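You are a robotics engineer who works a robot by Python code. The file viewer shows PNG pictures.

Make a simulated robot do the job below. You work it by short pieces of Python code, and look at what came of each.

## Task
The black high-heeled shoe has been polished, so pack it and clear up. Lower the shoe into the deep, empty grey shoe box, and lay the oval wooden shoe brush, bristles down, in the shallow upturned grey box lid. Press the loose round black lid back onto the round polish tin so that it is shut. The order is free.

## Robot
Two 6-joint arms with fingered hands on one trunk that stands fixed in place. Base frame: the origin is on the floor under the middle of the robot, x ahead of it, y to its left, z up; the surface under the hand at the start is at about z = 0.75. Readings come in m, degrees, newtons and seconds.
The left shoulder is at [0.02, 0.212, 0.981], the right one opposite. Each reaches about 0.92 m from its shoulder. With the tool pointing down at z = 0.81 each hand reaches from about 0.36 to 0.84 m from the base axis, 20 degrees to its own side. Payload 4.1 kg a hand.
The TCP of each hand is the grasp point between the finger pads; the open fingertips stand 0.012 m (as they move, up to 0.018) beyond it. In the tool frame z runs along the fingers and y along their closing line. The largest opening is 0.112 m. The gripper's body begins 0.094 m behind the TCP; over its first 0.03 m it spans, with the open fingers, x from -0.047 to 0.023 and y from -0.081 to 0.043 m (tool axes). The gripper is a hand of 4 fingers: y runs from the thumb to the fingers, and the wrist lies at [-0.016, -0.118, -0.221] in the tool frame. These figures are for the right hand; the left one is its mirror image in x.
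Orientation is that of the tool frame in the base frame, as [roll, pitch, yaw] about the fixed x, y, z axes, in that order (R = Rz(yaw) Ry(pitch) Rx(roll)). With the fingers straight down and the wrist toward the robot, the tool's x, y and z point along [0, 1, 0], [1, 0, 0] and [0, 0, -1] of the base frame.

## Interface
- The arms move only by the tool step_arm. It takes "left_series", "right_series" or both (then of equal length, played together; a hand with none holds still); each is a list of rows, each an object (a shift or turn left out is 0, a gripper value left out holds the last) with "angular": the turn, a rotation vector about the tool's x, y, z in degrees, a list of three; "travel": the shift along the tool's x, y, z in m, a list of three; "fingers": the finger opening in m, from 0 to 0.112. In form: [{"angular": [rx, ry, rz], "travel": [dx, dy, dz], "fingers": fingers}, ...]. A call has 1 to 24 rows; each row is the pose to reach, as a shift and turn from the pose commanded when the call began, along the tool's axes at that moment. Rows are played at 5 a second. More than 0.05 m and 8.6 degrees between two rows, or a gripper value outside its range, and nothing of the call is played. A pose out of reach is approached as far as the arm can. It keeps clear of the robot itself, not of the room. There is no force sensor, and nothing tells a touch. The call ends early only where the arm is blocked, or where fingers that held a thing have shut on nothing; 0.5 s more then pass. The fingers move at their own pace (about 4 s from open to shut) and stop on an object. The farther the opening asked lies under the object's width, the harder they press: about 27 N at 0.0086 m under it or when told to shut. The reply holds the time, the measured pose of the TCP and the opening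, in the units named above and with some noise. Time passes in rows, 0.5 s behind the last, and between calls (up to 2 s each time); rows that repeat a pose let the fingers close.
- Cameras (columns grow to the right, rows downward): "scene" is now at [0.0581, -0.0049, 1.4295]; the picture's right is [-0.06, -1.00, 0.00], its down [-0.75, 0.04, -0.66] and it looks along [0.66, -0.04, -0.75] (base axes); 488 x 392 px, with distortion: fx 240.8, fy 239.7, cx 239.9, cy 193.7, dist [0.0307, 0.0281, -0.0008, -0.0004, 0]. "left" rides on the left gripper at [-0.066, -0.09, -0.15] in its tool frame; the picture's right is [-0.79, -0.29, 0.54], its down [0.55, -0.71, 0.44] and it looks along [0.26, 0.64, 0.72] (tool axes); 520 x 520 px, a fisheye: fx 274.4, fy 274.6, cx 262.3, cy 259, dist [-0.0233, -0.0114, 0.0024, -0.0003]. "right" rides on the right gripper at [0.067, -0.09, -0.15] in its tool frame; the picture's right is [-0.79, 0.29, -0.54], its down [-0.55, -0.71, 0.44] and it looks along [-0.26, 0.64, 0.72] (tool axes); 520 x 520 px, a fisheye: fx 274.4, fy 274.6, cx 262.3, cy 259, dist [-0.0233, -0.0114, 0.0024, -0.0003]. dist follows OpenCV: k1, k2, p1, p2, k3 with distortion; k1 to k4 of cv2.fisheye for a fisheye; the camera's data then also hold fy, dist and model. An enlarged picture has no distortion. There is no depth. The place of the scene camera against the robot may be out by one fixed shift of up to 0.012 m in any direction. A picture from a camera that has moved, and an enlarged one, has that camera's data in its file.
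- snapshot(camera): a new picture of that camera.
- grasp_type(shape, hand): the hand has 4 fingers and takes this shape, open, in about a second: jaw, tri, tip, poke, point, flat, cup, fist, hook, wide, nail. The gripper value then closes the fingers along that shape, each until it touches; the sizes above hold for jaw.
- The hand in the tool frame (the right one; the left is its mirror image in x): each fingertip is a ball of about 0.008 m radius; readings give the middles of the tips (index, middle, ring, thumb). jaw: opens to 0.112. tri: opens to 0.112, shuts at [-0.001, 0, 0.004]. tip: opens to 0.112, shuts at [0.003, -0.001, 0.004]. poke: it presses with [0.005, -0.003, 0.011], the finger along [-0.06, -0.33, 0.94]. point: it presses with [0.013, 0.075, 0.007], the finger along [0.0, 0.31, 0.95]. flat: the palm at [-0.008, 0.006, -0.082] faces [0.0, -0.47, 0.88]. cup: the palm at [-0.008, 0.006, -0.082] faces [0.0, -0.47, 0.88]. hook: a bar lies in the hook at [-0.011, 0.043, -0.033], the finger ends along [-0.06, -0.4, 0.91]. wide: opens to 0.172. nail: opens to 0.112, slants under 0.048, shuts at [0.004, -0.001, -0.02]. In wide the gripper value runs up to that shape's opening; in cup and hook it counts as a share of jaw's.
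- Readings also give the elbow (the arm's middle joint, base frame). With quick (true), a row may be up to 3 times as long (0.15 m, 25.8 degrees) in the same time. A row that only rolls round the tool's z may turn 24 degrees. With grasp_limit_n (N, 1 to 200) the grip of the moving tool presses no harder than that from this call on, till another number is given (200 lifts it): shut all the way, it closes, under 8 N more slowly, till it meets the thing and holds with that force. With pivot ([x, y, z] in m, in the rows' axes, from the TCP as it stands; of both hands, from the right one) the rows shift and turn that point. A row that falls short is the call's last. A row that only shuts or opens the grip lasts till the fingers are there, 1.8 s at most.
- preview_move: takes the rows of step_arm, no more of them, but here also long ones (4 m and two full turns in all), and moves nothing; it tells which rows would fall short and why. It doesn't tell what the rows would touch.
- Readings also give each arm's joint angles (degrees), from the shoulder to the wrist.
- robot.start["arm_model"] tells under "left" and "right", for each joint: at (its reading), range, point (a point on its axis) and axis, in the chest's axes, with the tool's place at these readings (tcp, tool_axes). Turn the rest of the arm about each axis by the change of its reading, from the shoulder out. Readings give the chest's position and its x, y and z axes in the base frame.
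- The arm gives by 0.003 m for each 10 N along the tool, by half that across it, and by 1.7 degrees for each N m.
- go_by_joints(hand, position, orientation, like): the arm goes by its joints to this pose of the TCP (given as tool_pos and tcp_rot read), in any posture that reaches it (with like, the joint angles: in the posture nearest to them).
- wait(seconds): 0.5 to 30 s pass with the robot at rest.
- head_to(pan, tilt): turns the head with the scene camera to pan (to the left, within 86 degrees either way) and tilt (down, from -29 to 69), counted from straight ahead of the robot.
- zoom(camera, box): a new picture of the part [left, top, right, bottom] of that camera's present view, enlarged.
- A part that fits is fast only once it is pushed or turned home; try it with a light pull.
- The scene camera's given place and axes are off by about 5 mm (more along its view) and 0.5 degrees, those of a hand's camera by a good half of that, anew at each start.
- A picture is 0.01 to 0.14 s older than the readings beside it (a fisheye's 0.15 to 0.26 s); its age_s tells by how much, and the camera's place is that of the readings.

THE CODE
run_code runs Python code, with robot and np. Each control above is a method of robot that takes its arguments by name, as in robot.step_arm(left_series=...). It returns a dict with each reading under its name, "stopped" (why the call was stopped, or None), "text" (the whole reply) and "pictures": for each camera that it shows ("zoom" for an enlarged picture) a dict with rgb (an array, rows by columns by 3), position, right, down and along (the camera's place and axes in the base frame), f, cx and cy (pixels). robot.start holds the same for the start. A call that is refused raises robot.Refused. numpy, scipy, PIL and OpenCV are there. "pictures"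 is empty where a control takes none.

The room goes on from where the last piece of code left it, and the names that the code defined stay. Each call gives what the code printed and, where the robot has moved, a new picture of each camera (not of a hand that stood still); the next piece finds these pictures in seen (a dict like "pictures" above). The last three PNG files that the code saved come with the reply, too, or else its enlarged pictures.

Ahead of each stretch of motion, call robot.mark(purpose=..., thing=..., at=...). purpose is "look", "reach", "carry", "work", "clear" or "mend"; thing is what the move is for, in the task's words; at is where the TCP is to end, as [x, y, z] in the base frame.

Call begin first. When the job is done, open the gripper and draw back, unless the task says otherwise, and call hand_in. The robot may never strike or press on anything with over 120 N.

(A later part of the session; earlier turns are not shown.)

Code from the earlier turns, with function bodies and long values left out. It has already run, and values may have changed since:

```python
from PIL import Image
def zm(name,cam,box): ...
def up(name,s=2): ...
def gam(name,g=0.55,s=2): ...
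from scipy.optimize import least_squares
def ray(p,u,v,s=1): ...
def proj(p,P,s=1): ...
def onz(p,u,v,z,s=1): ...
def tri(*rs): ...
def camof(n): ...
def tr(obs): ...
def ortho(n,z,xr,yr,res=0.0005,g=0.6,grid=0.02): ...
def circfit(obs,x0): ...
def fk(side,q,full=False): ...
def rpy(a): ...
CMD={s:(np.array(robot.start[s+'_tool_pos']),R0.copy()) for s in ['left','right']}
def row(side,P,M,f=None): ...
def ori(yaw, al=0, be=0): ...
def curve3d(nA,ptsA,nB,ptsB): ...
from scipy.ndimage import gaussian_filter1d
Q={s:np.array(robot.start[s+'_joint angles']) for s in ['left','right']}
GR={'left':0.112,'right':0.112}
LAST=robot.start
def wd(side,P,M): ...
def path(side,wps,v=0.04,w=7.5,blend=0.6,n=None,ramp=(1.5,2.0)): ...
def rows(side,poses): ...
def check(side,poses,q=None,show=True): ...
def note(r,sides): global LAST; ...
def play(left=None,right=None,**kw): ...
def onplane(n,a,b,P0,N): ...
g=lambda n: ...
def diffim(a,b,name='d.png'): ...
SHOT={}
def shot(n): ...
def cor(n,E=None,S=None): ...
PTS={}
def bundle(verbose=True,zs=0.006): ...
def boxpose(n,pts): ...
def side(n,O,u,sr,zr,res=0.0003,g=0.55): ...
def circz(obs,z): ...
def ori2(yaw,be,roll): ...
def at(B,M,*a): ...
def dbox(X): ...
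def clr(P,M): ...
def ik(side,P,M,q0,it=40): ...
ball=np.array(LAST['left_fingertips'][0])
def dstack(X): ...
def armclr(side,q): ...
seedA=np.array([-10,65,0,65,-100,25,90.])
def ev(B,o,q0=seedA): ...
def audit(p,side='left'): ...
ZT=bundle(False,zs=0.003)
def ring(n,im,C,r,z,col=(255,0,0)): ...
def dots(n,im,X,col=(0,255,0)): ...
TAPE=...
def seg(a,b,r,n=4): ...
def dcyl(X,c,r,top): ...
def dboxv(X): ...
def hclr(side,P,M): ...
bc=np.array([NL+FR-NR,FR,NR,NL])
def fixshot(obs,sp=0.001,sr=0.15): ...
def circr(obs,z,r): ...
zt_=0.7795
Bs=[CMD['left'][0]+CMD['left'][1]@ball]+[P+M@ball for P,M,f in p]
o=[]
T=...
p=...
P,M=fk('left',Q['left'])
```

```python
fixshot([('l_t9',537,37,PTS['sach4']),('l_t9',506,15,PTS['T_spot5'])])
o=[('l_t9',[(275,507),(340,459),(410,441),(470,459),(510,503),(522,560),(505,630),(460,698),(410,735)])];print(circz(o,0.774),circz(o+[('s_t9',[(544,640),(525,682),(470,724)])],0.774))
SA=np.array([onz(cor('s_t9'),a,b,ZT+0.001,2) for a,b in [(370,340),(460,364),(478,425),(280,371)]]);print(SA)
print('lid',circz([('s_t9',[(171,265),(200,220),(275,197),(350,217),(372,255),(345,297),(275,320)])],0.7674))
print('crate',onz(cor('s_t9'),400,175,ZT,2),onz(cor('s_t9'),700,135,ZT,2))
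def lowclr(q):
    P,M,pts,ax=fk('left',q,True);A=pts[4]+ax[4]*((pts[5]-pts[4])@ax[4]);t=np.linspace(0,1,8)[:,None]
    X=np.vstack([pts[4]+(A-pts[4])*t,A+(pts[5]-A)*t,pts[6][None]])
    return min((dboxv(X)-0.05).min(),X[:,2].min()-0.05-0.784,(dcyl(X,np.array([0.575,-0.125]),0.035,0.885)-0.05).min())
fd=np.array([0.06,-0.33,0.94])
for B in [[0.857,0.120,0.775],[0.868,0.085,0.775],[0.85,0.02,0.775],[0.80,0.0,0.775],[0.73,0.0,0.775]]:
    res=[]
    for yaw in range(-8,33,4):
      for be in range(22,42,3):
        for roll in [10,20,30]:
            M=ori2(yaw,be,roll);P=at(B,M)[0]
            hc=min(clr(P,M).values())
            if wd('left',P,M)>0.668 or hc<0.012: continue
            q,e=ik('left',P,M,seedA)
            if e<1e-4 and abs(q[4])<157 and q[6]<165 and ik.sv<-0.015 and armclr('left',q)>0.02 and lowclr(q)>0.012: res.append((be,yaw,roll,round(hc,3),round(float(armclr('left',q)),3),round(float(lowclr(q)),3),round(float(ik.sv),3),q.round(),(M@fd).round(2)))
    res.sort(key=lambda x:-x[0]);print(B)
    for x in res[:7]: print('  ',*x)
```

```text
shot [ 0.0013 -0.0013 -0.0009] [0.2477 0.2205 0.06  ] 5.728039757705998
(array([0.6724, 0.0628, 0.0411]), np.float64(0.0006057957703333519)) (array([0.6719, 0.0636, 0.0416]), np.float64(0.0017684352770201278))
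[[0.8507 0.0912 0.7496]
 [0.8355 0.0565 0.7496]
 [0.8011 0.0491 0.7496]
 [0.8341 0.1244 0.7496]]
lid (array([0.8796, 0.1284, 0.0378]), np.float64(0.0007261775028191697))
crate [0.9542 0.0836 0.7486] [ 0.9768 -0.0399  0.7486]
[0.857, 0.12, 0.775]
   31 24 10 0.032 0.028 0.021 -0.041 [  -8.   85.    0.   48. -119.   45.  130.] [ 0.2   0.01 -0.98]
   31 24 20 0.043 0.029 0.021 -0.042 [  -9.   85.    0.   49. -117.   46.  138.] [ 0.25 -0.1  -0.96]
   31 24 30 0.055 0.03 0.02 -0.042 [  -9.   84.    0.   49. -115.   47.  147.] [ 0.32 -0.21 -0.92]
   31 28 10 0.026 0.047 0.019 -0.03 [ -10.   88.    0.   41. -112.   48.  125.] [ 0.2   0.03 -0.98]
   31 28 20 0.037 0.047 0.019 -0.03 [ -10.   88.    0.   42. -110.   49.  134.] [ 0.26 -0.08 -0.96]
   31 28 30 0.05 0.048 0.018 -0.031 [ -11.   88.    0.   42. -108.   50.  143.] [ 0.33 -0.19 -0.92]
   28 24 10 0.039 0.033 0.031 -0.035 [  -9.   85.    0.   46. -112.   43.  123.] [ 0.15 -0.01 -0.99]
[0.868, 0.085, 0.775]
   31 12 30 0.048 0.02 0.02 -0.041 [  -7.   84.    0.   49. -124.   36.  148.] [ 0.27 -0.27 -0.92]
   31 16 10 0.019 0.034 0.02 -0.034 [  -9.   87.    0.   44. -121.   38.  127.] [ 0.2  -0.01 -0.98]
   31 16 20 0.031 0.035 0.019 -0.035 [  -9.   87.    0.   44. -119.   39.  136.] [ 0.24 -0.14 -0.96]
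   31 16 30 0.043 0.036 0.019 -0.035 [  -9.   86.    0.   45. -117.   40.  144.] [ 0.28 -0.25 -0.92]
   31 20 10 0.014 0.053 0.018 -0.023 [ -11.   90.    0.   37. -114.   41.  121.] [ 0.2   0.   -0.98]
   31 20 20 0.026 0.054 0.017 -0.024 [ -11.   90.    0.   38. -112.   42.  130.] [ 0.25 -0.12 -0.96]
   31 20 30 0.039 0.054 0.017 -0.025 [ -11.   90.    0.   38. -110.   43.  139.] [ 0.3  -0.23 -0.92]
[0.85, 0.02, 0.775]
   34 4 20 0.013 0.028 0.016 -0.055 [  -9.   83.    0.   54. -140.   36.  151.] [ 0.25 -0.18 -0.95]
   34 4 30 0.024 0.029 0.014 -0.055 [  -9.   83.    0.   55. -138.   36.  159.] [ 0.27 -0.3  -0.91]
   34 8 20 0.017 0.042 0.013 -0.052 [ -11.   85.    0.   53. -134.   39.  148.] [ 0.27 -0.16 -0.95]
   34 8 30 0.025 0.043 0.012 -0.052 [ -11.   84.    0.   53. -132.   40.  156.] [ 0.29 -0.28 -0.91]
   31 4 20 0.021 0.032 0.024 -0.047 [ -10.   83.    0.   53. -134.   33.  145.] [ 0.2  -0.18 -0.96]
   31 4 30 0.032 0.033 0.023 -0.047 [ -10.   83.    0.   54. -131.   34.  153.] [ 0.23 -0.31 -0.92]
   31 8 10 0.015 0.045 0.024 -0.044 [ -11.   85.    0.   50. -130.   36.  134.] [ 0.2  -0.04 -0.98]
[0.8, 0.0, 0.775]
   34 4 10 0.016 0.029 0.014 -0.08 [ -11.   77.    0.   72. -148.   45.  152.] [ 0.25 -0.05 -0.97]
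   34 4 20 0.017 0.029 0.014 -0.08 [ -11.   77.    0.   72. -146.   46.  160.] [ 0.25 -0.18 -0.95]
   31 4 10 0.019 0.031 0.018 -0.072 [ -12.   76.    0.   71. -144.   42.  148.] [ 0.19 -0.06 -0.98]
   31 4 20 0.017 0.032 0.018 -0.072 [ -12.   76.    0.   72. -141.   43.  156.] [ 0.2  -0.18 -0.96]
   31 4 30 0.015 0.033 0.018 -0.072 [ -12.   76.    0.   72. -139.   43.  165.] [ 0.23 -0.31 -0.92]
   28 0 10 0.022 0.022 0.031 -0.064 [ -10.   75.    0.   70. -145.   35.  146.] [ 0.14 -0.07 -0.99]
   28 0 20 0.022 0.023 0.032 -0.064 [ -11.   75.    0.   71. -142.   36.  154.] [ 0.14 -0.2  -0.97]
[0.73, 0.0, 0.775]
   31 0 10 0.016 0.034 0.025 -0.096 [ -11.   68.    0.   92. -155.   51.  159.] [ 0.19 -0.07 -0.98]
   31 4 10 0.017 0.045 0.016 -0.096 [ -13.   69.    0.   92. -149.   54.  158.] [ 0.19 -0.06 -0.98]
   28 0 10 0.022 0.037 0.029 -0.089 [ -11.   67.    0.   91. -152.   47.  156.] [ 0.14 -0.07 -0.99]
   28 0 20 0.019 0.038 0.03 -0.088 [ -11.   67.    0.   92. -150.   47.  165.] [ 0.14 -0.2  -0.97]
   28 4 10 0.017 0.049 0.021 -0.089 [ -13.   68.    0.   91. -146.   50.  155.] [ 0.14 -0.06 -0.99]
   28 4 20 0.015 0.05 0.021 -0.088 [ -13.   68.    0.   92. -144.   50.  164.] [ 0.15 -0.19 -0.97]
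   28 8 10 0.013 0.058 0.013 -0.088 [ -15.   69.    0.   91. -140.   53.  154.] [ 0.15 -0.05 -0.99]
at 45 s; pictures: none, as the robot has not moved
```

```python
HK=seg((0.035,0.033,-0.085),(0.034,0.012,-0.034),0.012)+seg((0.034,0.012,-0.034),(0.027,-0.021,-0.044),0.01)+seg((0.035,0.026,-0.088),(0.028,-0.04,-0.122),0.018)+seg((0.011,0.036,-0.08),(0.011,0.018,-0.027),0.012)
KP=np.array([h[0] for h in HK]);KR=np.array([h[1] for h in HK])
def tapeclr(P,M):
    X=P+KP@M.T; return min((dcyl(X,TAPE[:2],0.046,0.846)-KR).min(),(dcyl(X,TAPE[:2],0.034,0.94)-KR).min(),(dcyl(X,np.array([0.797,0.175]),0.055,0.785)-KR).min())
def audit(p,side='left'):
    q=Q[side].copy()
    for P,M,f in p:
        q,e=ik(side,P,M,q);print((P+M@ball).round(3),'box %.3f stack %.3f low %.3f tape %.3f wd %.3f sv %.3f e %.4f'%(min(clr(P,M).values()),armclr(side,q),lowclr(q),tapeclr(P,M),wd(side,P,M),ik.sv,e),q.round())
    print(robot.preview_move(**{side+'_series':rows(side,p)})['text'].split('\n')[0])
Ml=ori2(24,30,15);zl=0.7748
pA=path('left',[at([0.639,0.062,0.805],ori2(11,8,4),None,0.02),at([0.76,0.08,0.822],ori2(23,17,10),None,0.035),at([0.852,0.110,0.802],ori2(24,28.5,15),None,0.03),at([0.860,0.113,0.783],Ml,None,0.012),at([0.860,0.113,zl],Ml,None,0.005),at([0.865,0.099,zl],ori2(21,30,15),None,0.005)],blend=0.3)
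audit(pA)
```

```text
[0.637 0.062 0.786] box 0.073 stack 0.053 low 0.097 tape 0.113 wd 0.495 sv -0.064 e 0.0000 [ -14.   53.    0.  109. -124.   39.  137.]
[0.641 0.062 0.802] box 0.073 stack 0.057 low 0.106 tape 0.115 wd 0.497 sv -0.063 e 0.0000 [ -15.   52.    0.  108. -121.   39.  136.]
[0.669 0.066 0.809] box 0.075 stack 0.058 low 0.107 tape 0.098 wd 0.519 sv -0.063 e 0.0000 [ -15.   54.    0.  103. -117.   41.  135.]
[0.701 0.071 0.814] box 0.078 stack 0.059 low 0.106 tape 0.079 wd 0.545 sv -0.063 e 0.0000 [ -15.   57.    0.   96. -113.   43.  134.]
[0.734 0.076 0.818] box 0.080 stack 0.063 low 0.104 tape 0.066 wd 0.572 sv -0.062 e 0.0000 [ -16.   61.    0.   88. -109.   45.  132.]
[0.765 0.082 0.82 ] box 0.084 stack 0.065 low 0.092 tape 0.058 wd 0.598 sv -0.060 e 0.0000 [ -15.   65.    0.   79. -106.   46.  130.]
[0.792 0.09  0.815] box 0.080 stack 0.050 low 0.082 tape 0.049 wd 0.614 sv -0.058 e 0.0000 [ -14.   69.    0.   72. -109.   47.  131.]
[0.818 0.099 0.809] box 0.070 stack 0.035 low 0.072 tape 0.043 wd 0.630 sv -0.054 e 0.0000 [ -12.   74.    0.   64. -111.   47.  131.]
[0.844 0.107 0.803] box 0.061 stack 0.033 low 0.062 tape 0.034 wd 0.648 sv -0.045 e 0.0000 [ -11.   79.    0.   55. -112.   46.  130.]
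[0.855 0.111 0.795] box 0.051 stack 0.036 low 0.046 tape 0.024 wd 0.656 sv -0.039 e 0.0000 [ -10.   83.    0.   49. -112.   46.  129.]
[0.859 0.113 0.785] box 0.042 stack 0.038 low 0.033 tape 0.013 wd 0.659 sv -0.035 e 0.0000 [ -10.   85.    0.   46. -113.   45.  129.]
[0.86  0.113 0.779] box 0.037 stack 0.038 low 0.027 tape 0.007 wd 0.660 sv -0.034 e 0.0000 [ -10.   86.    0.   45. -113.   45.  129.]
[0.86  0.112 0.775] box 0.034 stack 0.039 low 0.023 tape 0.003 wd 0.661 sv -0.033 e 0.0000 [ -10.   87.    0.   44. -113.   45.  129.]
[0.862 0.108 0.775] box 0.032 stack 0.040 low 0.023 tape 0.003 wd 0.661 sv -0.032 e 0.0000 [ -10.   87.    0.   43. -114.   44.  129.]
[0.863 0.103 0.775] box 0.031 stack 0.041 low 0.022 tape 0.004 wd 0.662 sv -0.031 e 0.0000 [ -10.   87.    0.   42. -114.   43.  128.]
[0.865 0.1   0.775] box 0.029 stack 0.042 low 0.022 tape 0.005 wd 0.663 sv -0.030 e 0.0000 [ -10.   88.    0.   42. -113.   42.  128.]
[0.865 0.099 0.775] box 0.029 stack 0.043 low 0.022 tape 0.005 wd 0.663 sv -0.029 e 0.0000 [ -10.   88.    0.   41. -113.   42.  127.]
every row is in reach
at 45 s; pictures: scene
```

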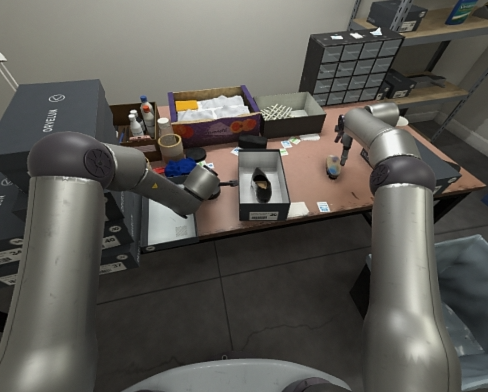

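```python
robot.mark(purpose='reach',thing='round black lid',at=pA[-1][0].tolist())
r=play(left=pA);P,M=fk('left',Q['left']);print(P-CMD['left'][0])
zm('l_u1','left',[170,220,390,440]);gam('l_u1',0.6)
zm('s_u1','scene',[175,130,255,200]);diffim('s_t9','s_u1')
```

```text
t 48.3 stopped None
left [0.8625 0.1046 0.7765] err [0.0009 0.0012 0.0007] [-0.1  -0.04  0.15] w 0.0 [[-0.0052, 0.0004, 0.0039], [0.0109, -0.0148, -0.0343], [0.0274, -0.0207, -0.0444], [-0.0065, -0.0029, -0.0445]] [  -9.7   87.6    0.    41.6 -113.5   42.1  127.6]
[0.0001 0.0003 0.0008]
at 48 s; pictures: scene, left, l_u1.png, s_u1.png, d.png
```

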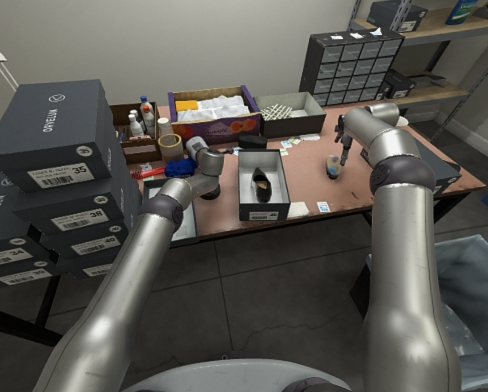

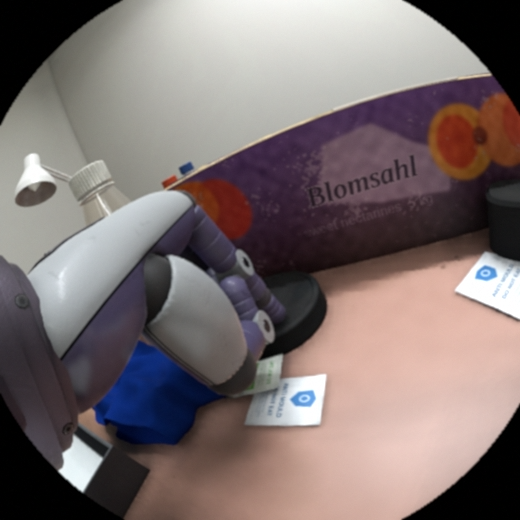

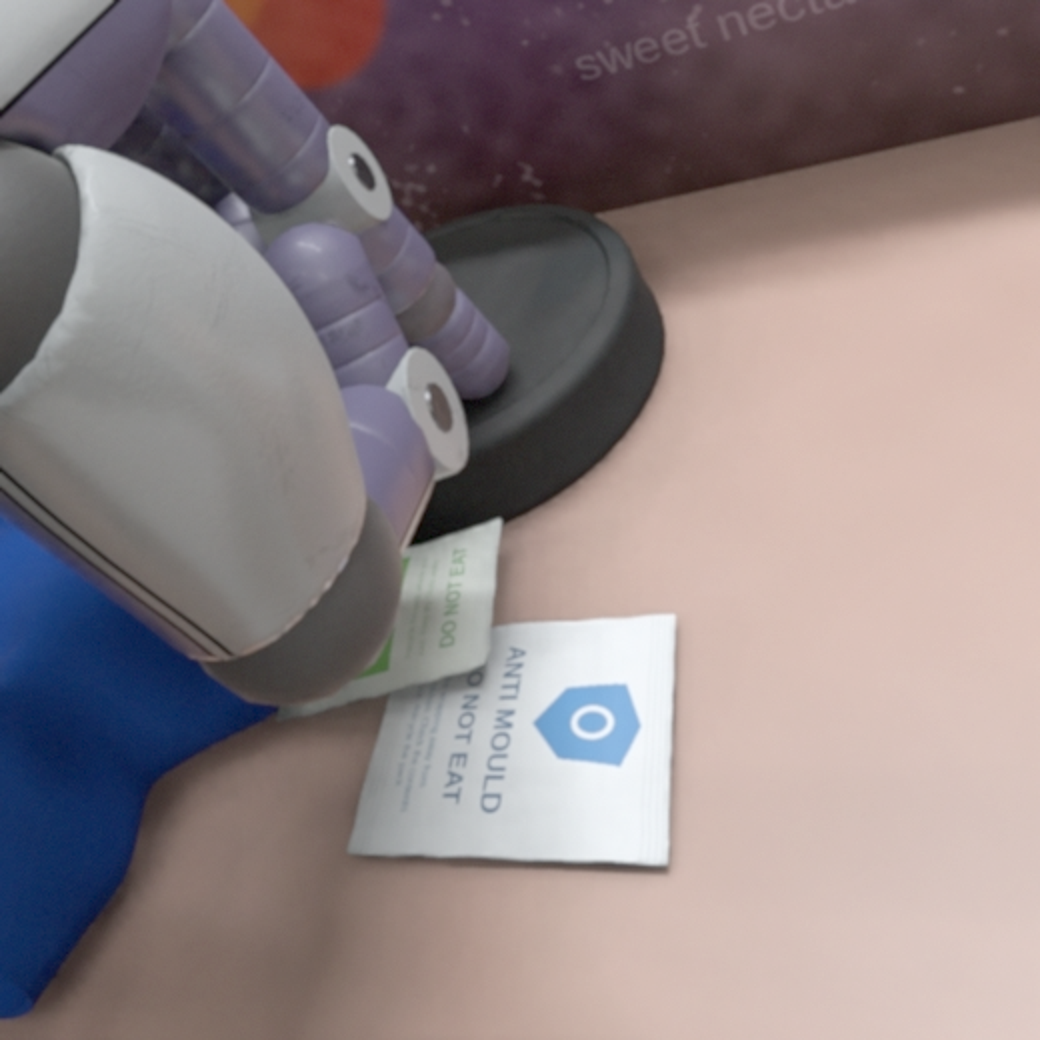

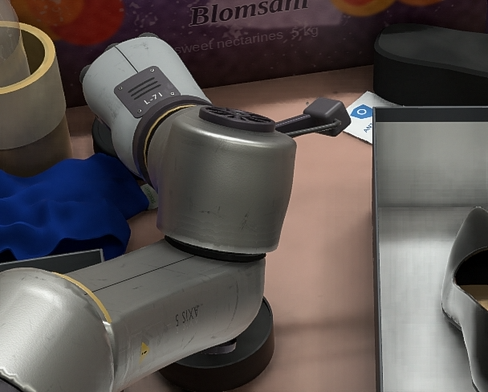

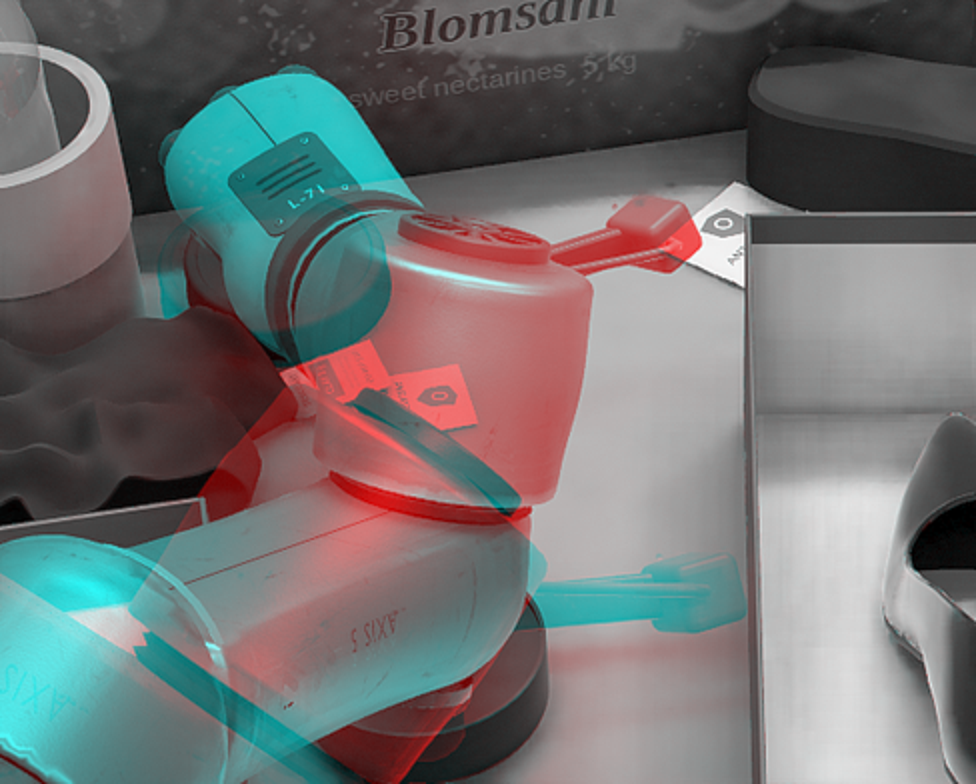

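```python
print([onz(cor('l_u1'),a,b,ZT+0.001,2) for a,b in [(502,517),(676,615),(668,866)]],SA)
o=[('l_u1',[(450,258),(510,225),(570,222),(603,255),(608,295),(580,345),(530,388),(480,418)])];print(circz(o,0.7674),circr(o,0.7674,0.0378))
o=[('l_u1',[(664,345),(650,395),(610,450),(560,495),(510,520)])];print(circz(o,ZT),circr(o,ZT,0.043))
P,M=CMD['left'];print(P+M@np.array(LAST['left_fingertips'][0]))
zm('s_u2','scene',[183,130,233,180]);gam('s_u2')
```

```text
[array([0.8495, 0.0949, 0.7496]), array([0.8355, 0.0573, 0.7496]), array([0.8021, 0.049 , 0.7496])] [[0.8507 0.0912 0.7496]
 [0.8355 0.0565 0.7496]
 [0.8011 0.0491 0.7496]
 [0.8341 0.1244 0.7496]]
(array([0.8853, 0.1097, 0.0307]), np.float64(0.0029972388632009683)) (array([0.88  , 0.1181]), np.float64(0.009715186759423417))
(array([0.885 , 0.1197, 0.0439]), np.float64(0.00040974513493279713)) (array([0.8846, 0.1188]), np.float64(0.0003899930322348172))
[0.8663 0.0995 0.7737]
at 48 s; pictures: s_u2.png
```

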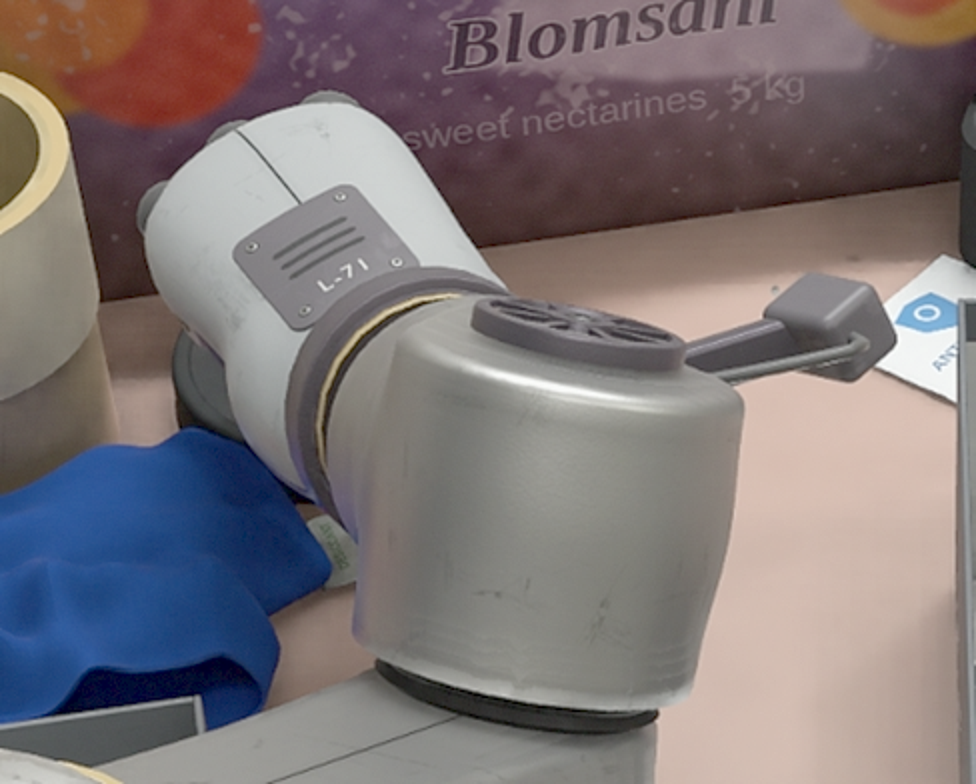

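```python
zl=0.774
p=path('left',[at([0.866,0.0985,zl],ori2(21,30,15),None,0.004),at([0.8755,0.0855,zl],ori2(15,31,17),None,0.008),at([0.8775,0.0655,zl],ori2(11,31,18),None,0.01),at([0.868,0.0255,zl],ori2(5,30,18),None,0.011),at([0.846,-0.004,zl],ori2(1,29,17),None,0.011)],blend=0.3)
audit(p)
```

```text
[0.866 0.098 0.774] box 0.029 stack 0.043 low 0.021 tape 0.005 wd 0.664 sv -0.028 e 0.0000 [ -10.   88.    0.   41. -113.   42.  127.]
[0.87  0.093 0.774] box 0.028 stack 0.042 low 0.019 tape 0.006 wd 0.664 sv -0.027 e 0.0000 [  -9.   89.    0.   40. -115.   40.  127.]
[0.874 0.087 0.774] box 0.028 stack 0.039 low 0.017 tape 0.010 wd 0.665 sv -0.026 e 0.0000 [  -9.   89.    0.   39. -117.   37.  128.]
[0.876 0.079 0.774] box 0.026 stack 0.040 low 0.017 tape 0.015 wd 0.665 sv -0.024 e 0.0000 [  -9.   89.    0.   38. -117.   35.  128.]
[0.877 0.07  0.774] box 0.024 stack 0.042 low 0.016 tape 0.022 wd 0.666 sv -0.023 e 0.0000 [  -9.   90.    0.   37. -118.   33.  128.]
[0.876 0.06  0.774] box 0.022 stack 0.043 low 0.017 tape 0.028 wd 0.665 sv -0.023 e 0.0000 [  -9.   90.    0.   37. -118.   32.  128.]
[0.874 0.05  0.774] box 0.020 stack 0.044 low 0.018 tape 0.035 wd 0.664 sv -0.025 e 0.0000 [  -9.   89.    0.   38. -120.   31.  129.]
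[0.871 0.04  0.774] box 0.020 stack 0.045 low 0.020 tape 0.042 wd 0.663 sv -0.026 e 0.0000 [ -10.   89.    0.   39. -121.   30.  130.]
[0.869 0.03  0.774] box 0.020 stack 0.046 low 0.021 tape 0.049 wd 0.662 sv -0.027 e 0.0000 [ -10.   88.    0.   40. -121.   30.  130.]
[0.865 0.021 0.774] box 0.021 stack 0.046 low 0.023 tape 0.055 wd 0.660 sv -0.030 e 0.0000 [ -10.   87.    0.   42. -124.   29.  132.]
[0.858 0.013 0.774] box 0.023 stack 0.044 low 0.025 tape 0.061 wd 0.656 sv -0.034 e 0.0000 [ -11.   86.    0.   46. -126.   29.  134.]
[0.852 0.004 0.774] box 0.025 stack 0.043 low 0.027 tape 0.066 wd 0.652 sv -0.038 e 0.0000 [ -11.   85.    0.   48. -129.   29.  136.]
[ 0.848 -0.002  0.774] box 0.020 stack 0.043 low 0.026 tape 0.071 wd 0.649 sv -0.040 e 0.0000 [ -11.   84.    0.   50. -130.   29.  138.]
[ 0.846 -0.004  0.774] box 0.019 stack 0.043 low 0.025 tape 0.073 wd 0.648 sv -0.040 e 0.0000 [ -11.   84.    0.   51. -131.   29.  138.]
every row is in reach
at 48 s; pictures: scene
```

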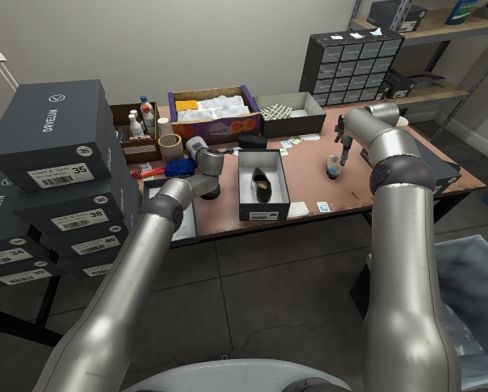

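```python
p=path('left',[at([0.866,0.0985,zl],ori2(21,30,15),None,0.004),at([0.8755,0.0855,zl],ori2(15,31,17),None,0.008),at([0.8775,0.0625,zl],ori2(10.5,31,18),None,0.01)],blend=0.3)
robot.mark(purpose='work',thing='round black lid',at=[0.735,-0.012,0.776])
r=play(left=p);P,M=fk('left',Q['left']);print(P-CMD['left'][0])
zm('l_u2','left',[170,220,390,440]);gam('l_u2',0.6)
```

```text
t 50.5 stopped None
left [0.8762 0.068  0.7766] err [0.0014 0.0005 0.0019] [ 0.1  -0.15  0.13] w 0.0 [[-0.0052, -0.0008, 0.0033], [0.0109, -0.0148, -0.0343], [0.0274, -0.0207, -0.0444], [-0.0065, -0.0029, -0.0445]] [  -9.3   91.     0.    34.1 -115.7   31.9  125.6]
[ 0.0018 -0.0005  0.0027]
at 51 s; pictures: scene, left, l_u2.png
```

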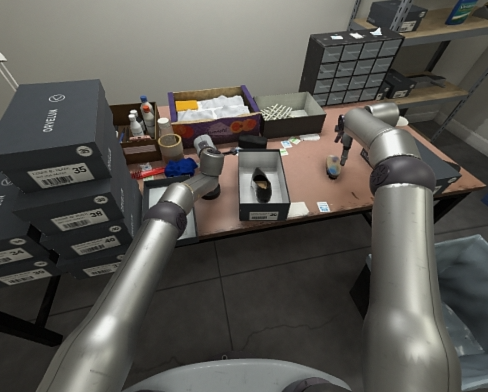

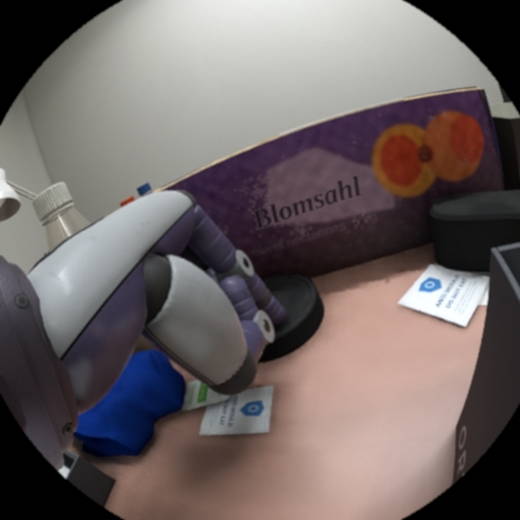

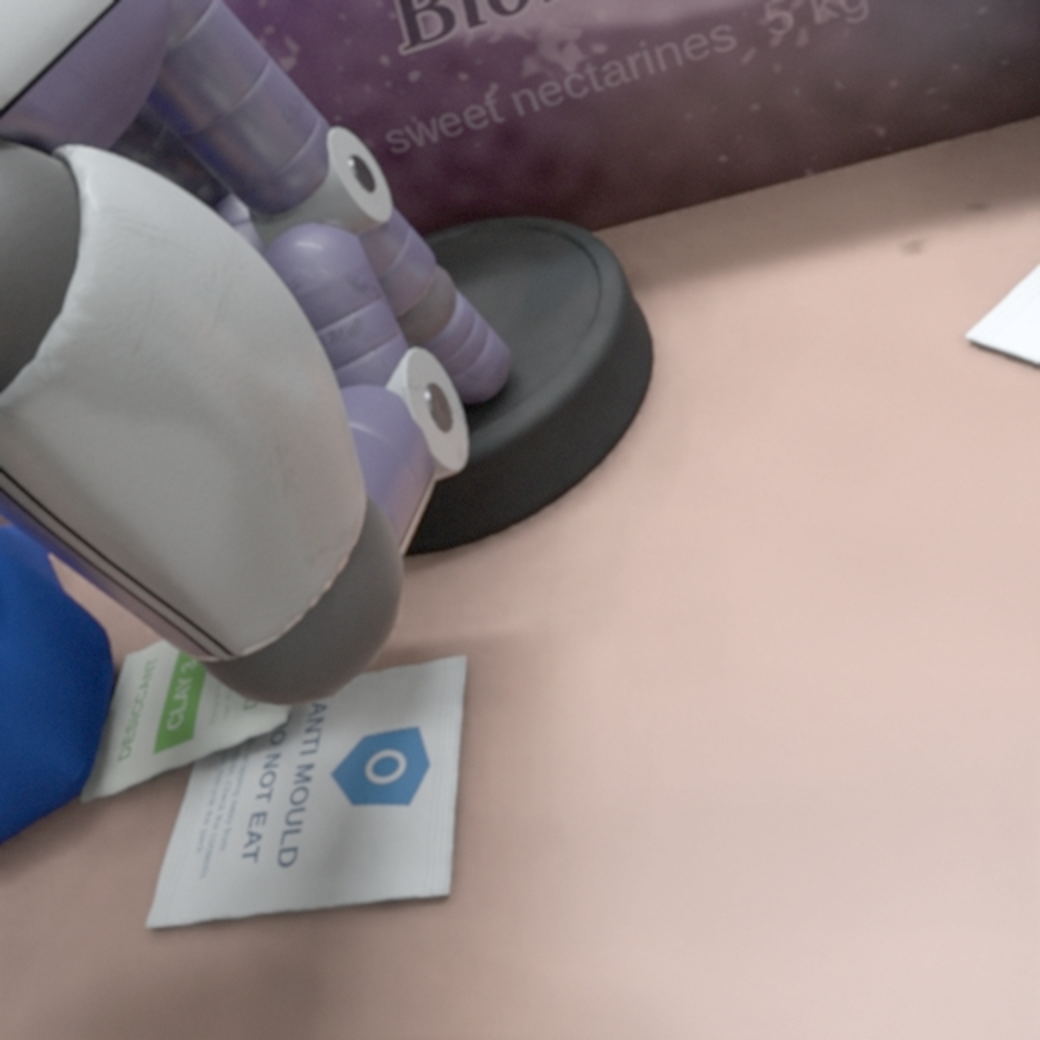

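```python
o=[('l_u2',[(653,360),(640,405),(600,462),(540,508),(480,539),(420,554)])];C=circr(o,ZT,0.043)[0];print(circz(o,ZT),C)
P,M=CMD['left'];off=C-(P+M@ball)[:2];print(off)
def atc(c,o,v): return at([*(np.array(c)-off),zl],ori2(*o),None,v)
p=path('left',[atc((0.888,0.045),(5,30.5,18),0.012),atc((0.865,0.015),(1,29.5,17),0.012),atc((0.842,0.003),(-1,28.5,15),0.012)],blend=0.4)
audit(p)
r=play(left=p);P,M=fk('left',Q['left']);print(P-CMD['left'][0])
zm('l_u3','left',[170,220,390,440]);gam('l_u3',0.6)
```

```text
(array([0.9007, 0.0808, 0.0453]), np.float64(0.0002045373451990476)) [0.8991 0.0787]
[0.0216 0.0162]
[0.876 0.059 0.774] box 0.022 stack 0.043 low 0.017 tape 0.029 wd 0.665 sv -0.023 e 0.0000 [  -9.   90.    0.   37. -119.   32.  129.]
[0.873 0.048 0.774] box 0.020 stack 0.042 low 0.018 tape 0.035 wd 0.663 sv -0.027 e 0.0000 [  -9.   89.    0.   40. -121.   31.  131.]
[0.869 0.037 0.774] box 0.019 stack 0.041 low 0.020 tape 0.043 wd 0.660 sv -0.030 e 0.0000 [  -9.   88.    0.   42. -124.   30.  133.]
[0.864 0.026 0.774] box 0.019 stack 0.040 low 0.022 tape 0.050 wd 0.657 sv -0.034 e 0.0000 [ -10.   87.    0.   44. -127.   30.  135.]
[0.857 0.016 0.774] box 0.020 stack 0.039 low 0.024 tape 0.056 wd 0.652 sv -0.038 e 0.0000 [ -10.   85.    0.   48. -130.   30.  138.]
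[0.85  0.007 0.774] box 0.023 stack 0.038 low 0.027 tape 0.063 wd 0.648 sv -0.042 e 0.0000 [ -10.   84.    0.   51. -132.   30.  140.]
[ 0.841 -0.002  0.774] box 0.021 stack 0.037 low 0.027 tape 0.069 wd 0.642 sv -0.045 e 0.0000 [ -11.   82.    0.   54. -134.   30.  142.]
[ 0.831 -0.008  0.774] box 0.016 stack 0.034 low 0.024 tape 0.074 wd 0.634 sv -0.050 e 0.0000 [ -11.   81.    0.   58. -137.   31.  144.]
[ 0.823 -0.012  0.774] box 0.013 stack 0.033 low 0.022 tape 0.077 wd 0.628 sv -0.053 e 0.0000 [ -11.   79.    0.   61. -139.   32.  145.]
[ 0.82  -0.013  0.774] box 0.011 stack 0.032 low 0.022 tape 0.078 wd 0.626 sv -0.054 e 0.0000 [ -11.   79.    0.   61. -140.   32.  145.]
every row is in reach
t 53.0 stopped None
left [ 0.8206 -0.0083  0.7778] err [ 0.0017 -0.0005  0.0028] [-0.11 -0.12  0.14] w 0.0 [[-0.0057, -0.0022, 0.0022], [0.0109, -0.0148, -0.0343], [0.0274, -0.0207, -0.0444], [-0.0065, -0.0029, -0.0445]] [ -11.3   79.     0.    61.2 -139.1   31.8  144.9]
[ 0.001  -0.0009  0.0024]
at 53 s; pictures: scene, left, l_u3.png
```

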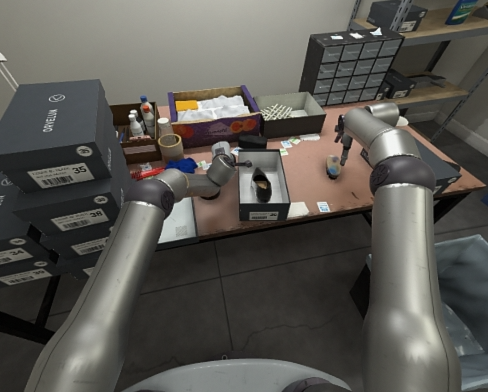

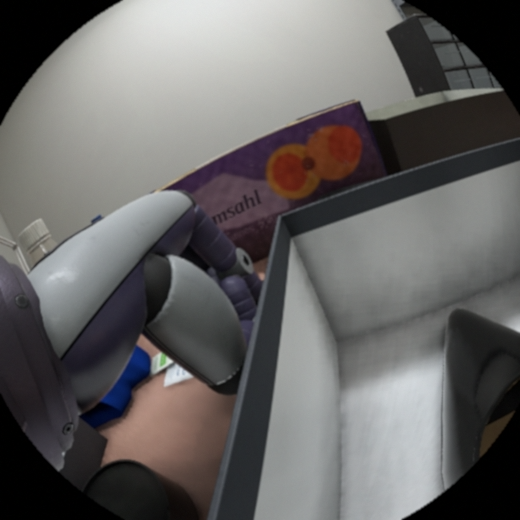

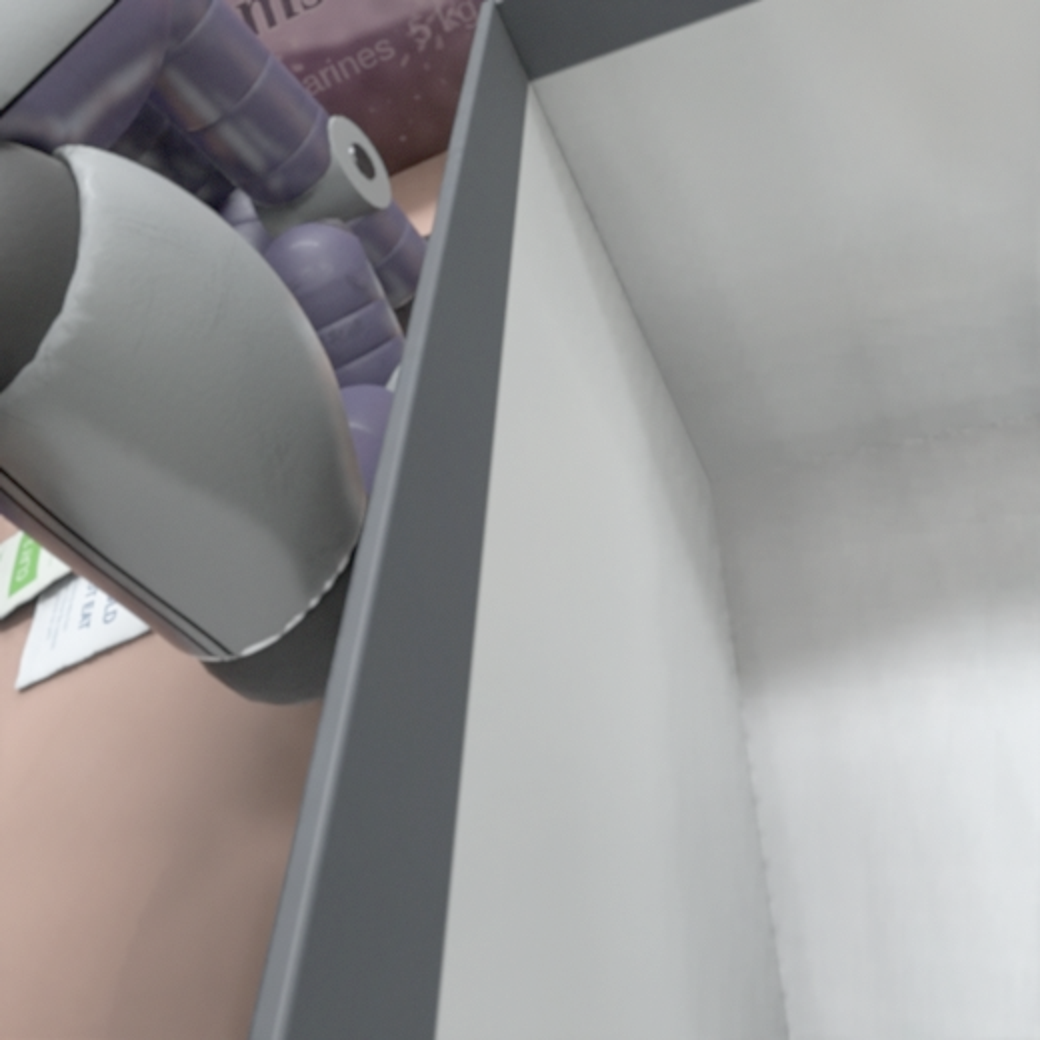

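```python
zm('s_u3','scene',[205,135,255,185]);gam('s_u3',0.6)
im=np.array(Image.open('s_u3.png'));ring('s_u3',im,(0.842,0.003),0.0435,ZT);ring('s_u3',im,(0.842,0.003),0.042,0.767,(255,255,0));Image.fromarray(im).save('s_u3.png')
print(onz(cor('l_u3'),16,690,ZT+0.001,2),onz(cor('l_u2'),147,927,ZT+0.001,2))
```

```text
[0.7909 0.0941 0.7496] [0.7914 0.0926 0.7496]
at 54 s; pictures: s_u3.png
```

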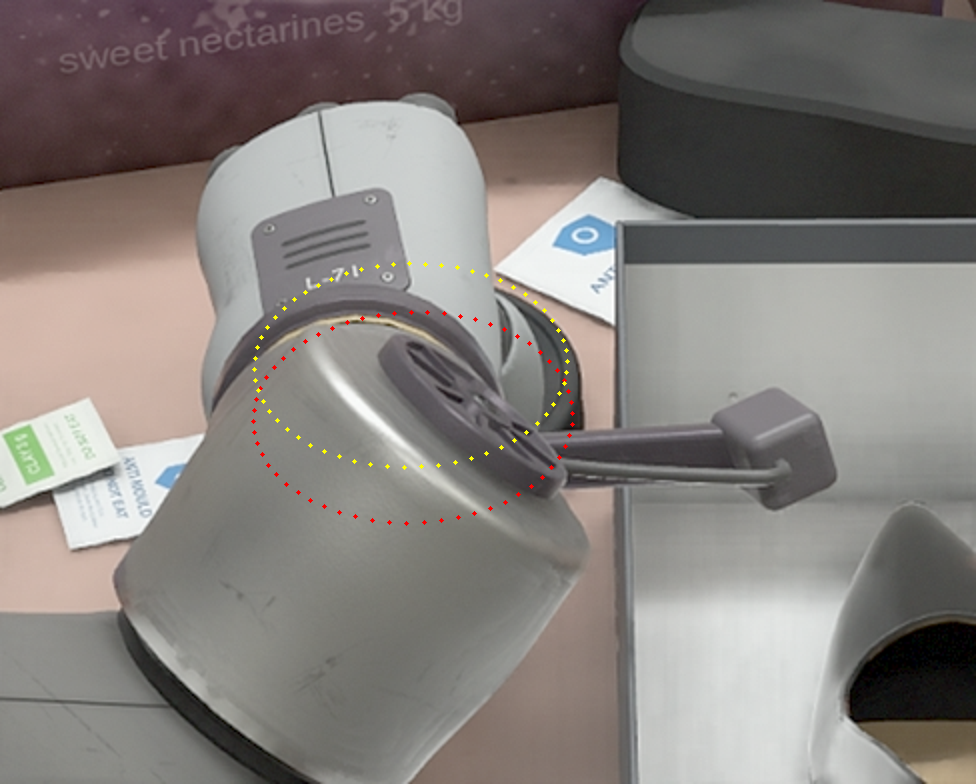

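```python
P,M=CMD['left'];off=np.array([0.838,0.0003])-(P+M@ball)[:2]
Mg=ori(-5,0,0.5)
p=path('left',[atc((0.80,0.0),(-3,27.5,12),0.012),atc((0.755,0.004),(-4,26.5,10),0.014)],blend=0.4)
Be=p[-1][0]+p[-1][1]@ball
sv=CMD['left'];CMD['left']=p[-1][:2]
p2=path('left',[at(Be+[0,0.001,0.02],ori2(-4,24,9),None,0.014),([0.752,0.005,0.835],Mg,None,0.025)],w=6.5);CMD['left']=sv
audit(p+p2)
r=play(left=p+p2)
robot.mark(purpose='reach',thing='round black lid',at=[0.755,0.004,0.764])
r=robot.grasp_type(shape='tri',hand='left');note(r,['left']);GR['left']=0.112
```

```text
[ 0.817 -0.013  0.774] box 0.011 stack 0.031 low 0.022 tape 0.078 wd 0.623 sv -0.055 e 0.0000 [ -11.   78.    0.   63. -141.   32.  146.]
[ 0.807 -0.013  0.774] box 0.012 stack 0.027 low 0.023 tape 0.078 wd 0.614 sv -0.059 e 0.0000 [ -11.   77.    0.   66. -143.   33.  148.]
[ 0.797 -0.013  0.774] box 0.012 stack 0.025 low 0.025 tape 0.079 wd 0.604 sv -0.063 e 0.0000 [ -11.   75.    0.   70. -146.   34.  149.]
[ 0.786 -0.013  0.774] box 0.013 stack 0.025 low 0.026 tape 0.080 wd 0.594 sv -0.067 e 0.0000 [ -11.   73.    0.   74. -148.   35.  150.]
[ 0.774 -0.013  0.774] box 0.014 stack 0.026 low 0.027 tape 0.082 wd 0.584 sv -0.070 e 0.0000 [ -11.   72.    0.   77. -150.   36.  152.]
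[ 0.762 -0.012  0.774] box 0.015 stack 0.028 low 0.029 tape 0.084 wd 0.572 sv -0.074 e 0.0000 [ -11.   70.    0.   81. -152.   38.  153.]
[ 0.75  -0.011  0.774] box 0.016 stack 0.032 low 0.030 tape 0.087 wd 0.561 sv -0.078 e 0.0000 [ -11.   69.    0.   84. -153.   39.  154.]
[ 0.741 -0.01   0.774] box 0.017 stack 0.032 low 0.031 tape 0.089 wd 0.552 sv -0.080 e 0.0000 [ -11.   68.    0.   87. -154.   40.  155.]
[ 0.737 -0.009  0.774] box 0.017 stack 0.032 low 0.032 tape 0.090 wd 0.549 sv -0.081 e 0.0000 [ -11.   68.    0.   88. -154.   41.  155.]
[ 0.737 -0.009  0.778] box 0.017 stack 0.034 low 0.035 tape 0.091 wd 0.550 sv -0.079 e 0.0000 [ -11.   67.    0.   88. -153.   40.  154.]
[ 0.738 -0.009  0.788] box 0.018 stack 0.040 low 0.045 tape 0.093 wd 0.553 sv -0.073 e 0.0000 [ -11.   66.    0.   88. -150.   37.  150.]
[ 0.739 -0.007  0.798] box 0.020 stack 0.046 low 0.059 tape 0.095 wd 0.562 sv -0.061 e 0.0000 [ -12.   64.    0.   86. -143.   32.  143.]
[ 0.742 -0.006  0.807] box 0.023 stack 0.052 low 0.076 tape 0.097 wd 0.578 sv -0.047 e 0.0000 [ -13.   64.    0.   83. -130.   26.  129.]
[ 0.745 -0.004  0.816] box 0.027 stack 0.064 low 0.093 tape 0.100 wd 0.598 sv -0.034 e 0.0000 [ -16.   64.    0.   79. -109.   23.  107.]
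[ 0.748 -0.002  0.824] box 0.035 stack 0.085 low 0.105 tape 0.104 wd 0.620 sv -0.026 e 0.0000 [-19.  65.   0.  70. -78.  25.  76.]
[ 0.751 -0.001  0.831] box 0.042 stack 0.093 low 0.111 tape 0.107 wd 0.638 sv -0.028 e 0.0000 [-21.  69.   0.  58. -55.  31.  52.]
[ 0.751 -0.     0.833] box 0.045 stack 0.094 low 0.115 tape 0.108 wd 0.644 sv -0.029 e 0.0000 [-21.  70.   0.  53. -49.  34.  46.]
every row is in reach
t 57.5 stopped None
left [0.7517 0.0041 0.8338] err [-0.0003 -0.0009 -0.0012] [-0.09  0.11  0.2 ] w 0.0 [[-0.0058, 0.0005, 0.0029], [0.0109, -0.0148, -0.0343], [0.0274, -0.0207, -0.0444], [-0.0068, -0.0041, -0.045]] [-21.3  70.2   0.   53.2 -49.1  34.5  45.8]
t 58.4 stopped None
left [0.7518 0.0043 0.8337] err [-0.0002 -0.0007 -0.0013] [ 0.1  -0.01  0.3 ] w 0.1044 [[-0.0116, 0.0623, 0.0038], [0.0111, 0.0567, 0.005], [0.0274, -0.0207, -0.0444], [0.0, -0.0607, 0.0031]] [-21.3  70.2   0.   53.3 -49.4  34.6  46. ]
at 59 s; pictures: scene, left
```

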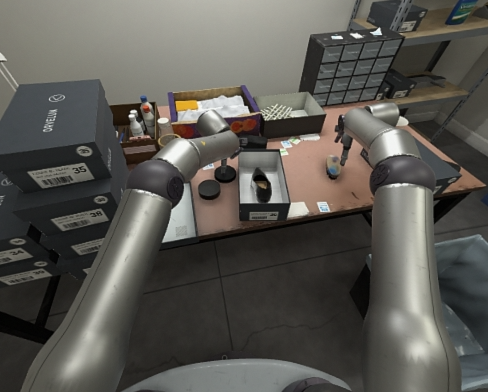

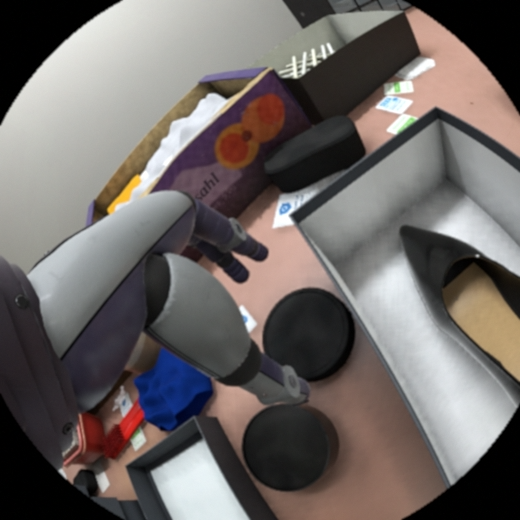

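```python
zm('l_v1','left',[230,275,370,500]);gam('l_v1',0.5)
zm('s_v1','scene',[192,161,242,203]);gam('s_v1',0.5)
```

```text
at 59 s; pictures: l_v1.png, s_v1.png
```

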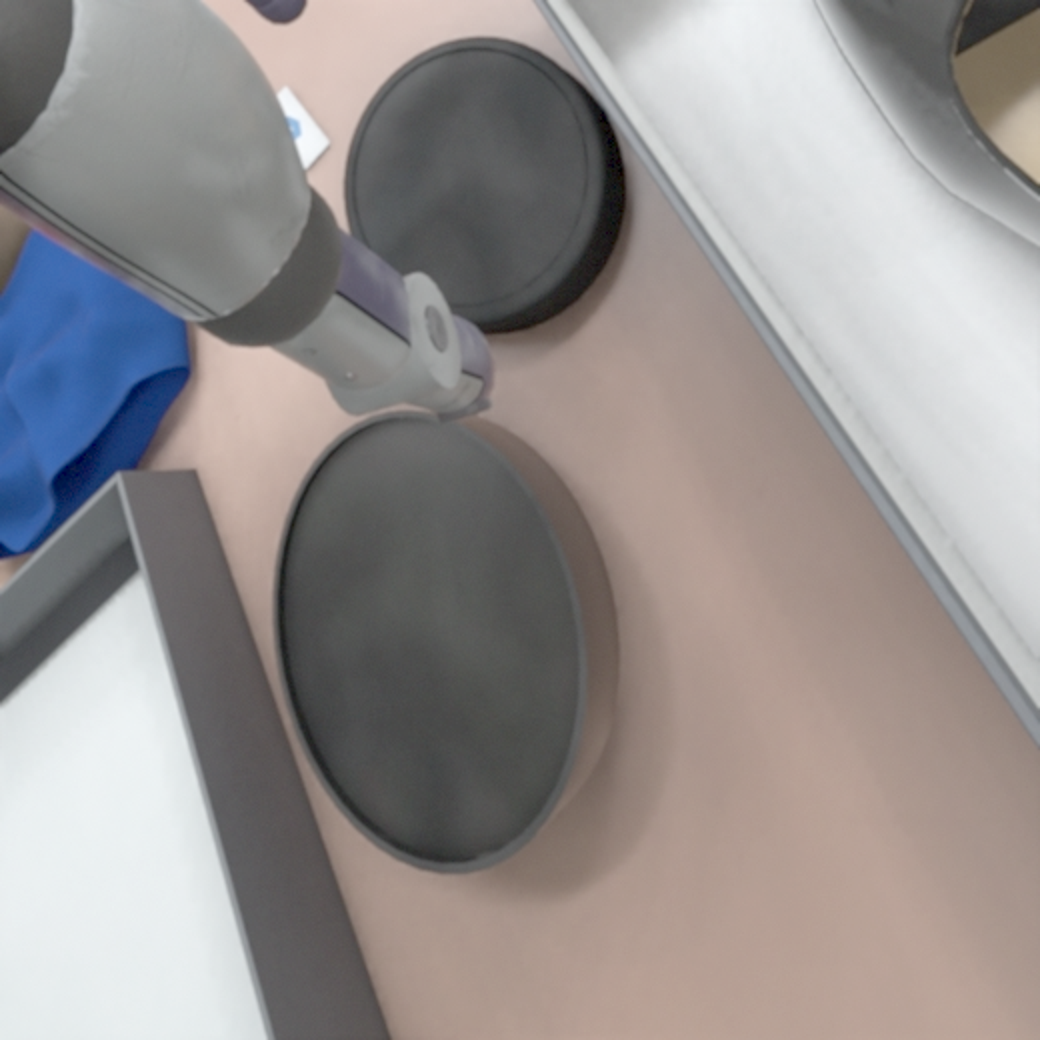

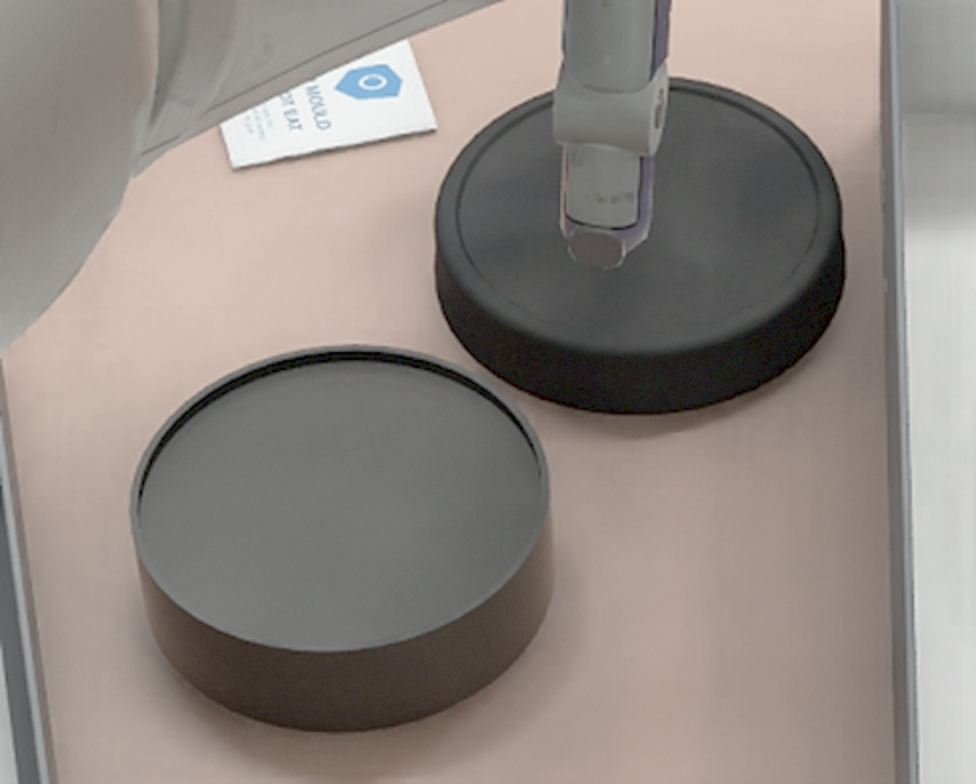

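```python
from scipy.ndimage import map_coordinates, gaussian_filter
def edgefit(n,C,r,z,arcs,sign=0,win=0.002,fixr=None,it=3):
    p=cor(n);img=np.sqrt(p['rgb'].astype(float));img=np.dstack([gaussian_filter(img[...,k],0.6) for k in range(3)])
    C=np.array(C[:2],float)
    for k in range(it):
        pts=[]
        for a0,a1 in arcs:
            for a in np.radians(np.arange(a0,a1,3)):
                rr=r+np.linspace(-win,win,61);X=np.stack([C[0]+rr*np.cos(a),C[1]+rr*np.sin(a),0*rr+z],1);uv=proj(p,X)
                if uv.min()<2 or uv[:,0].max()>img.shape[1]-3 or uv[:,1].max()>img.shape[0]-3: continue
                v=np.array([map_coordinates(img[...,c],[uv[:,1],uv[:,0]],order=1) for c in range(3)]);gd=gaussian_filter1d(v,2,axis=1,order=1)
                s=np.linalg.norm(gd,axis=0) if sign==0 else sign*gd.sum(0);pts.append(X[np.argmax(s),:2])
        pts=np.array(pts)
        s=least_squares(lambda x:np.hypot(*(pts-x[:2]).T)-(fixr or x[2]),np.r_[C,r],loss='cauchy',f_scale=0.0002)
        C=s.x[:2];r=fixr or s.x[2];win=max(win*0.6,0.0007)
    return np.r_[C,r,np.median(np.abs(s.fun))]
print('scene lid base',edgefit('s_v1',*(lambda c:(c,c[2]))(circz([('s_v1',[(437,290),(475,355),(560,402),(640,413),(740,395),(815,340),(845,270)])],ZT)[0]),ZT,[(95,265)],1))
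lr=circz([('s_v1',[(457,215),(480,155),(540,110),(690,90),(770,122),(818,200),(790,270),(690,322),(560,322),(480,275)])],0.7665)[0]
print('scene lid ring',lr)
tb=circz([('s_v1',[(150,630),(200,690),(280,724),(350,731),(440,712),(520,655),(550,590)])],ZT)[0];print('scene tin base',edgefit('s_v1',tb,tb[2],ZT,[(100,260)],1))
tt_=circz([('s_v1',[(131,505),(170,420),(260,360),(350,345),(450,365),(525,422),(551,490),(510,585),(420,638),(330,651),(220,628),(150,570)])],0.7735)[0];print('scene tin top',edgefit('s_v1',tt_,tt_[2],0.7735,[(0,360)],0,win=0.0007))
print('left tin top',circz([('l_v1',[(275,605),(295,505),(345,432),(400,412),(480,440),(545,520),(580,610),(586,690),(565,785),(510,852),(450,871),(380,845),(315,760)])],0.7735))
print('left lid ring',circz([('l_v1',[(354,190),(375,110),(430,60),(490,48),(555,80),(587,160),(570,235),(520,287),(470,304)])],0.7665))
print('left lid base',circz([('l_v1',[(612,125),(626,190),(610,255),(570,307),(505,333)])],ZT))
print('thumb',proj(cor('s_v1'),CMD['left'][0]+CMD['left'][1]@[0,-0.064,0.002],2),proj(cor('l_v1'),CMD['left'][0]+CMD['left'][1]@[0,-0.064,0.002],2))
```

```text
scene lid base [0.7569 0.0041 0.0444 0.0001]
scene lid ring [0.7574 0.0042 0.0382]
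scene tin base [0.6694 0.0643 0.0415 0.0001]
scene tin top [0.6693 0.0643 0.0417 0.0001]
left tin top (array([0.6685, 0.064 , 0.041 ]), np.float64(0.0007172461263321925))
left lid ring (array([0.7572, 0.0035, 0.0384]), np.float64(0.0004148751060657069))
left lid base (array([0.7568, 0.0038, 0.0441]), np.float64(0.00016520116437668264))
thumb [[597.6165 203.9317]] [[444.69   412.6021]]
at 59 s; pictures: none, as the robot has not moved
```

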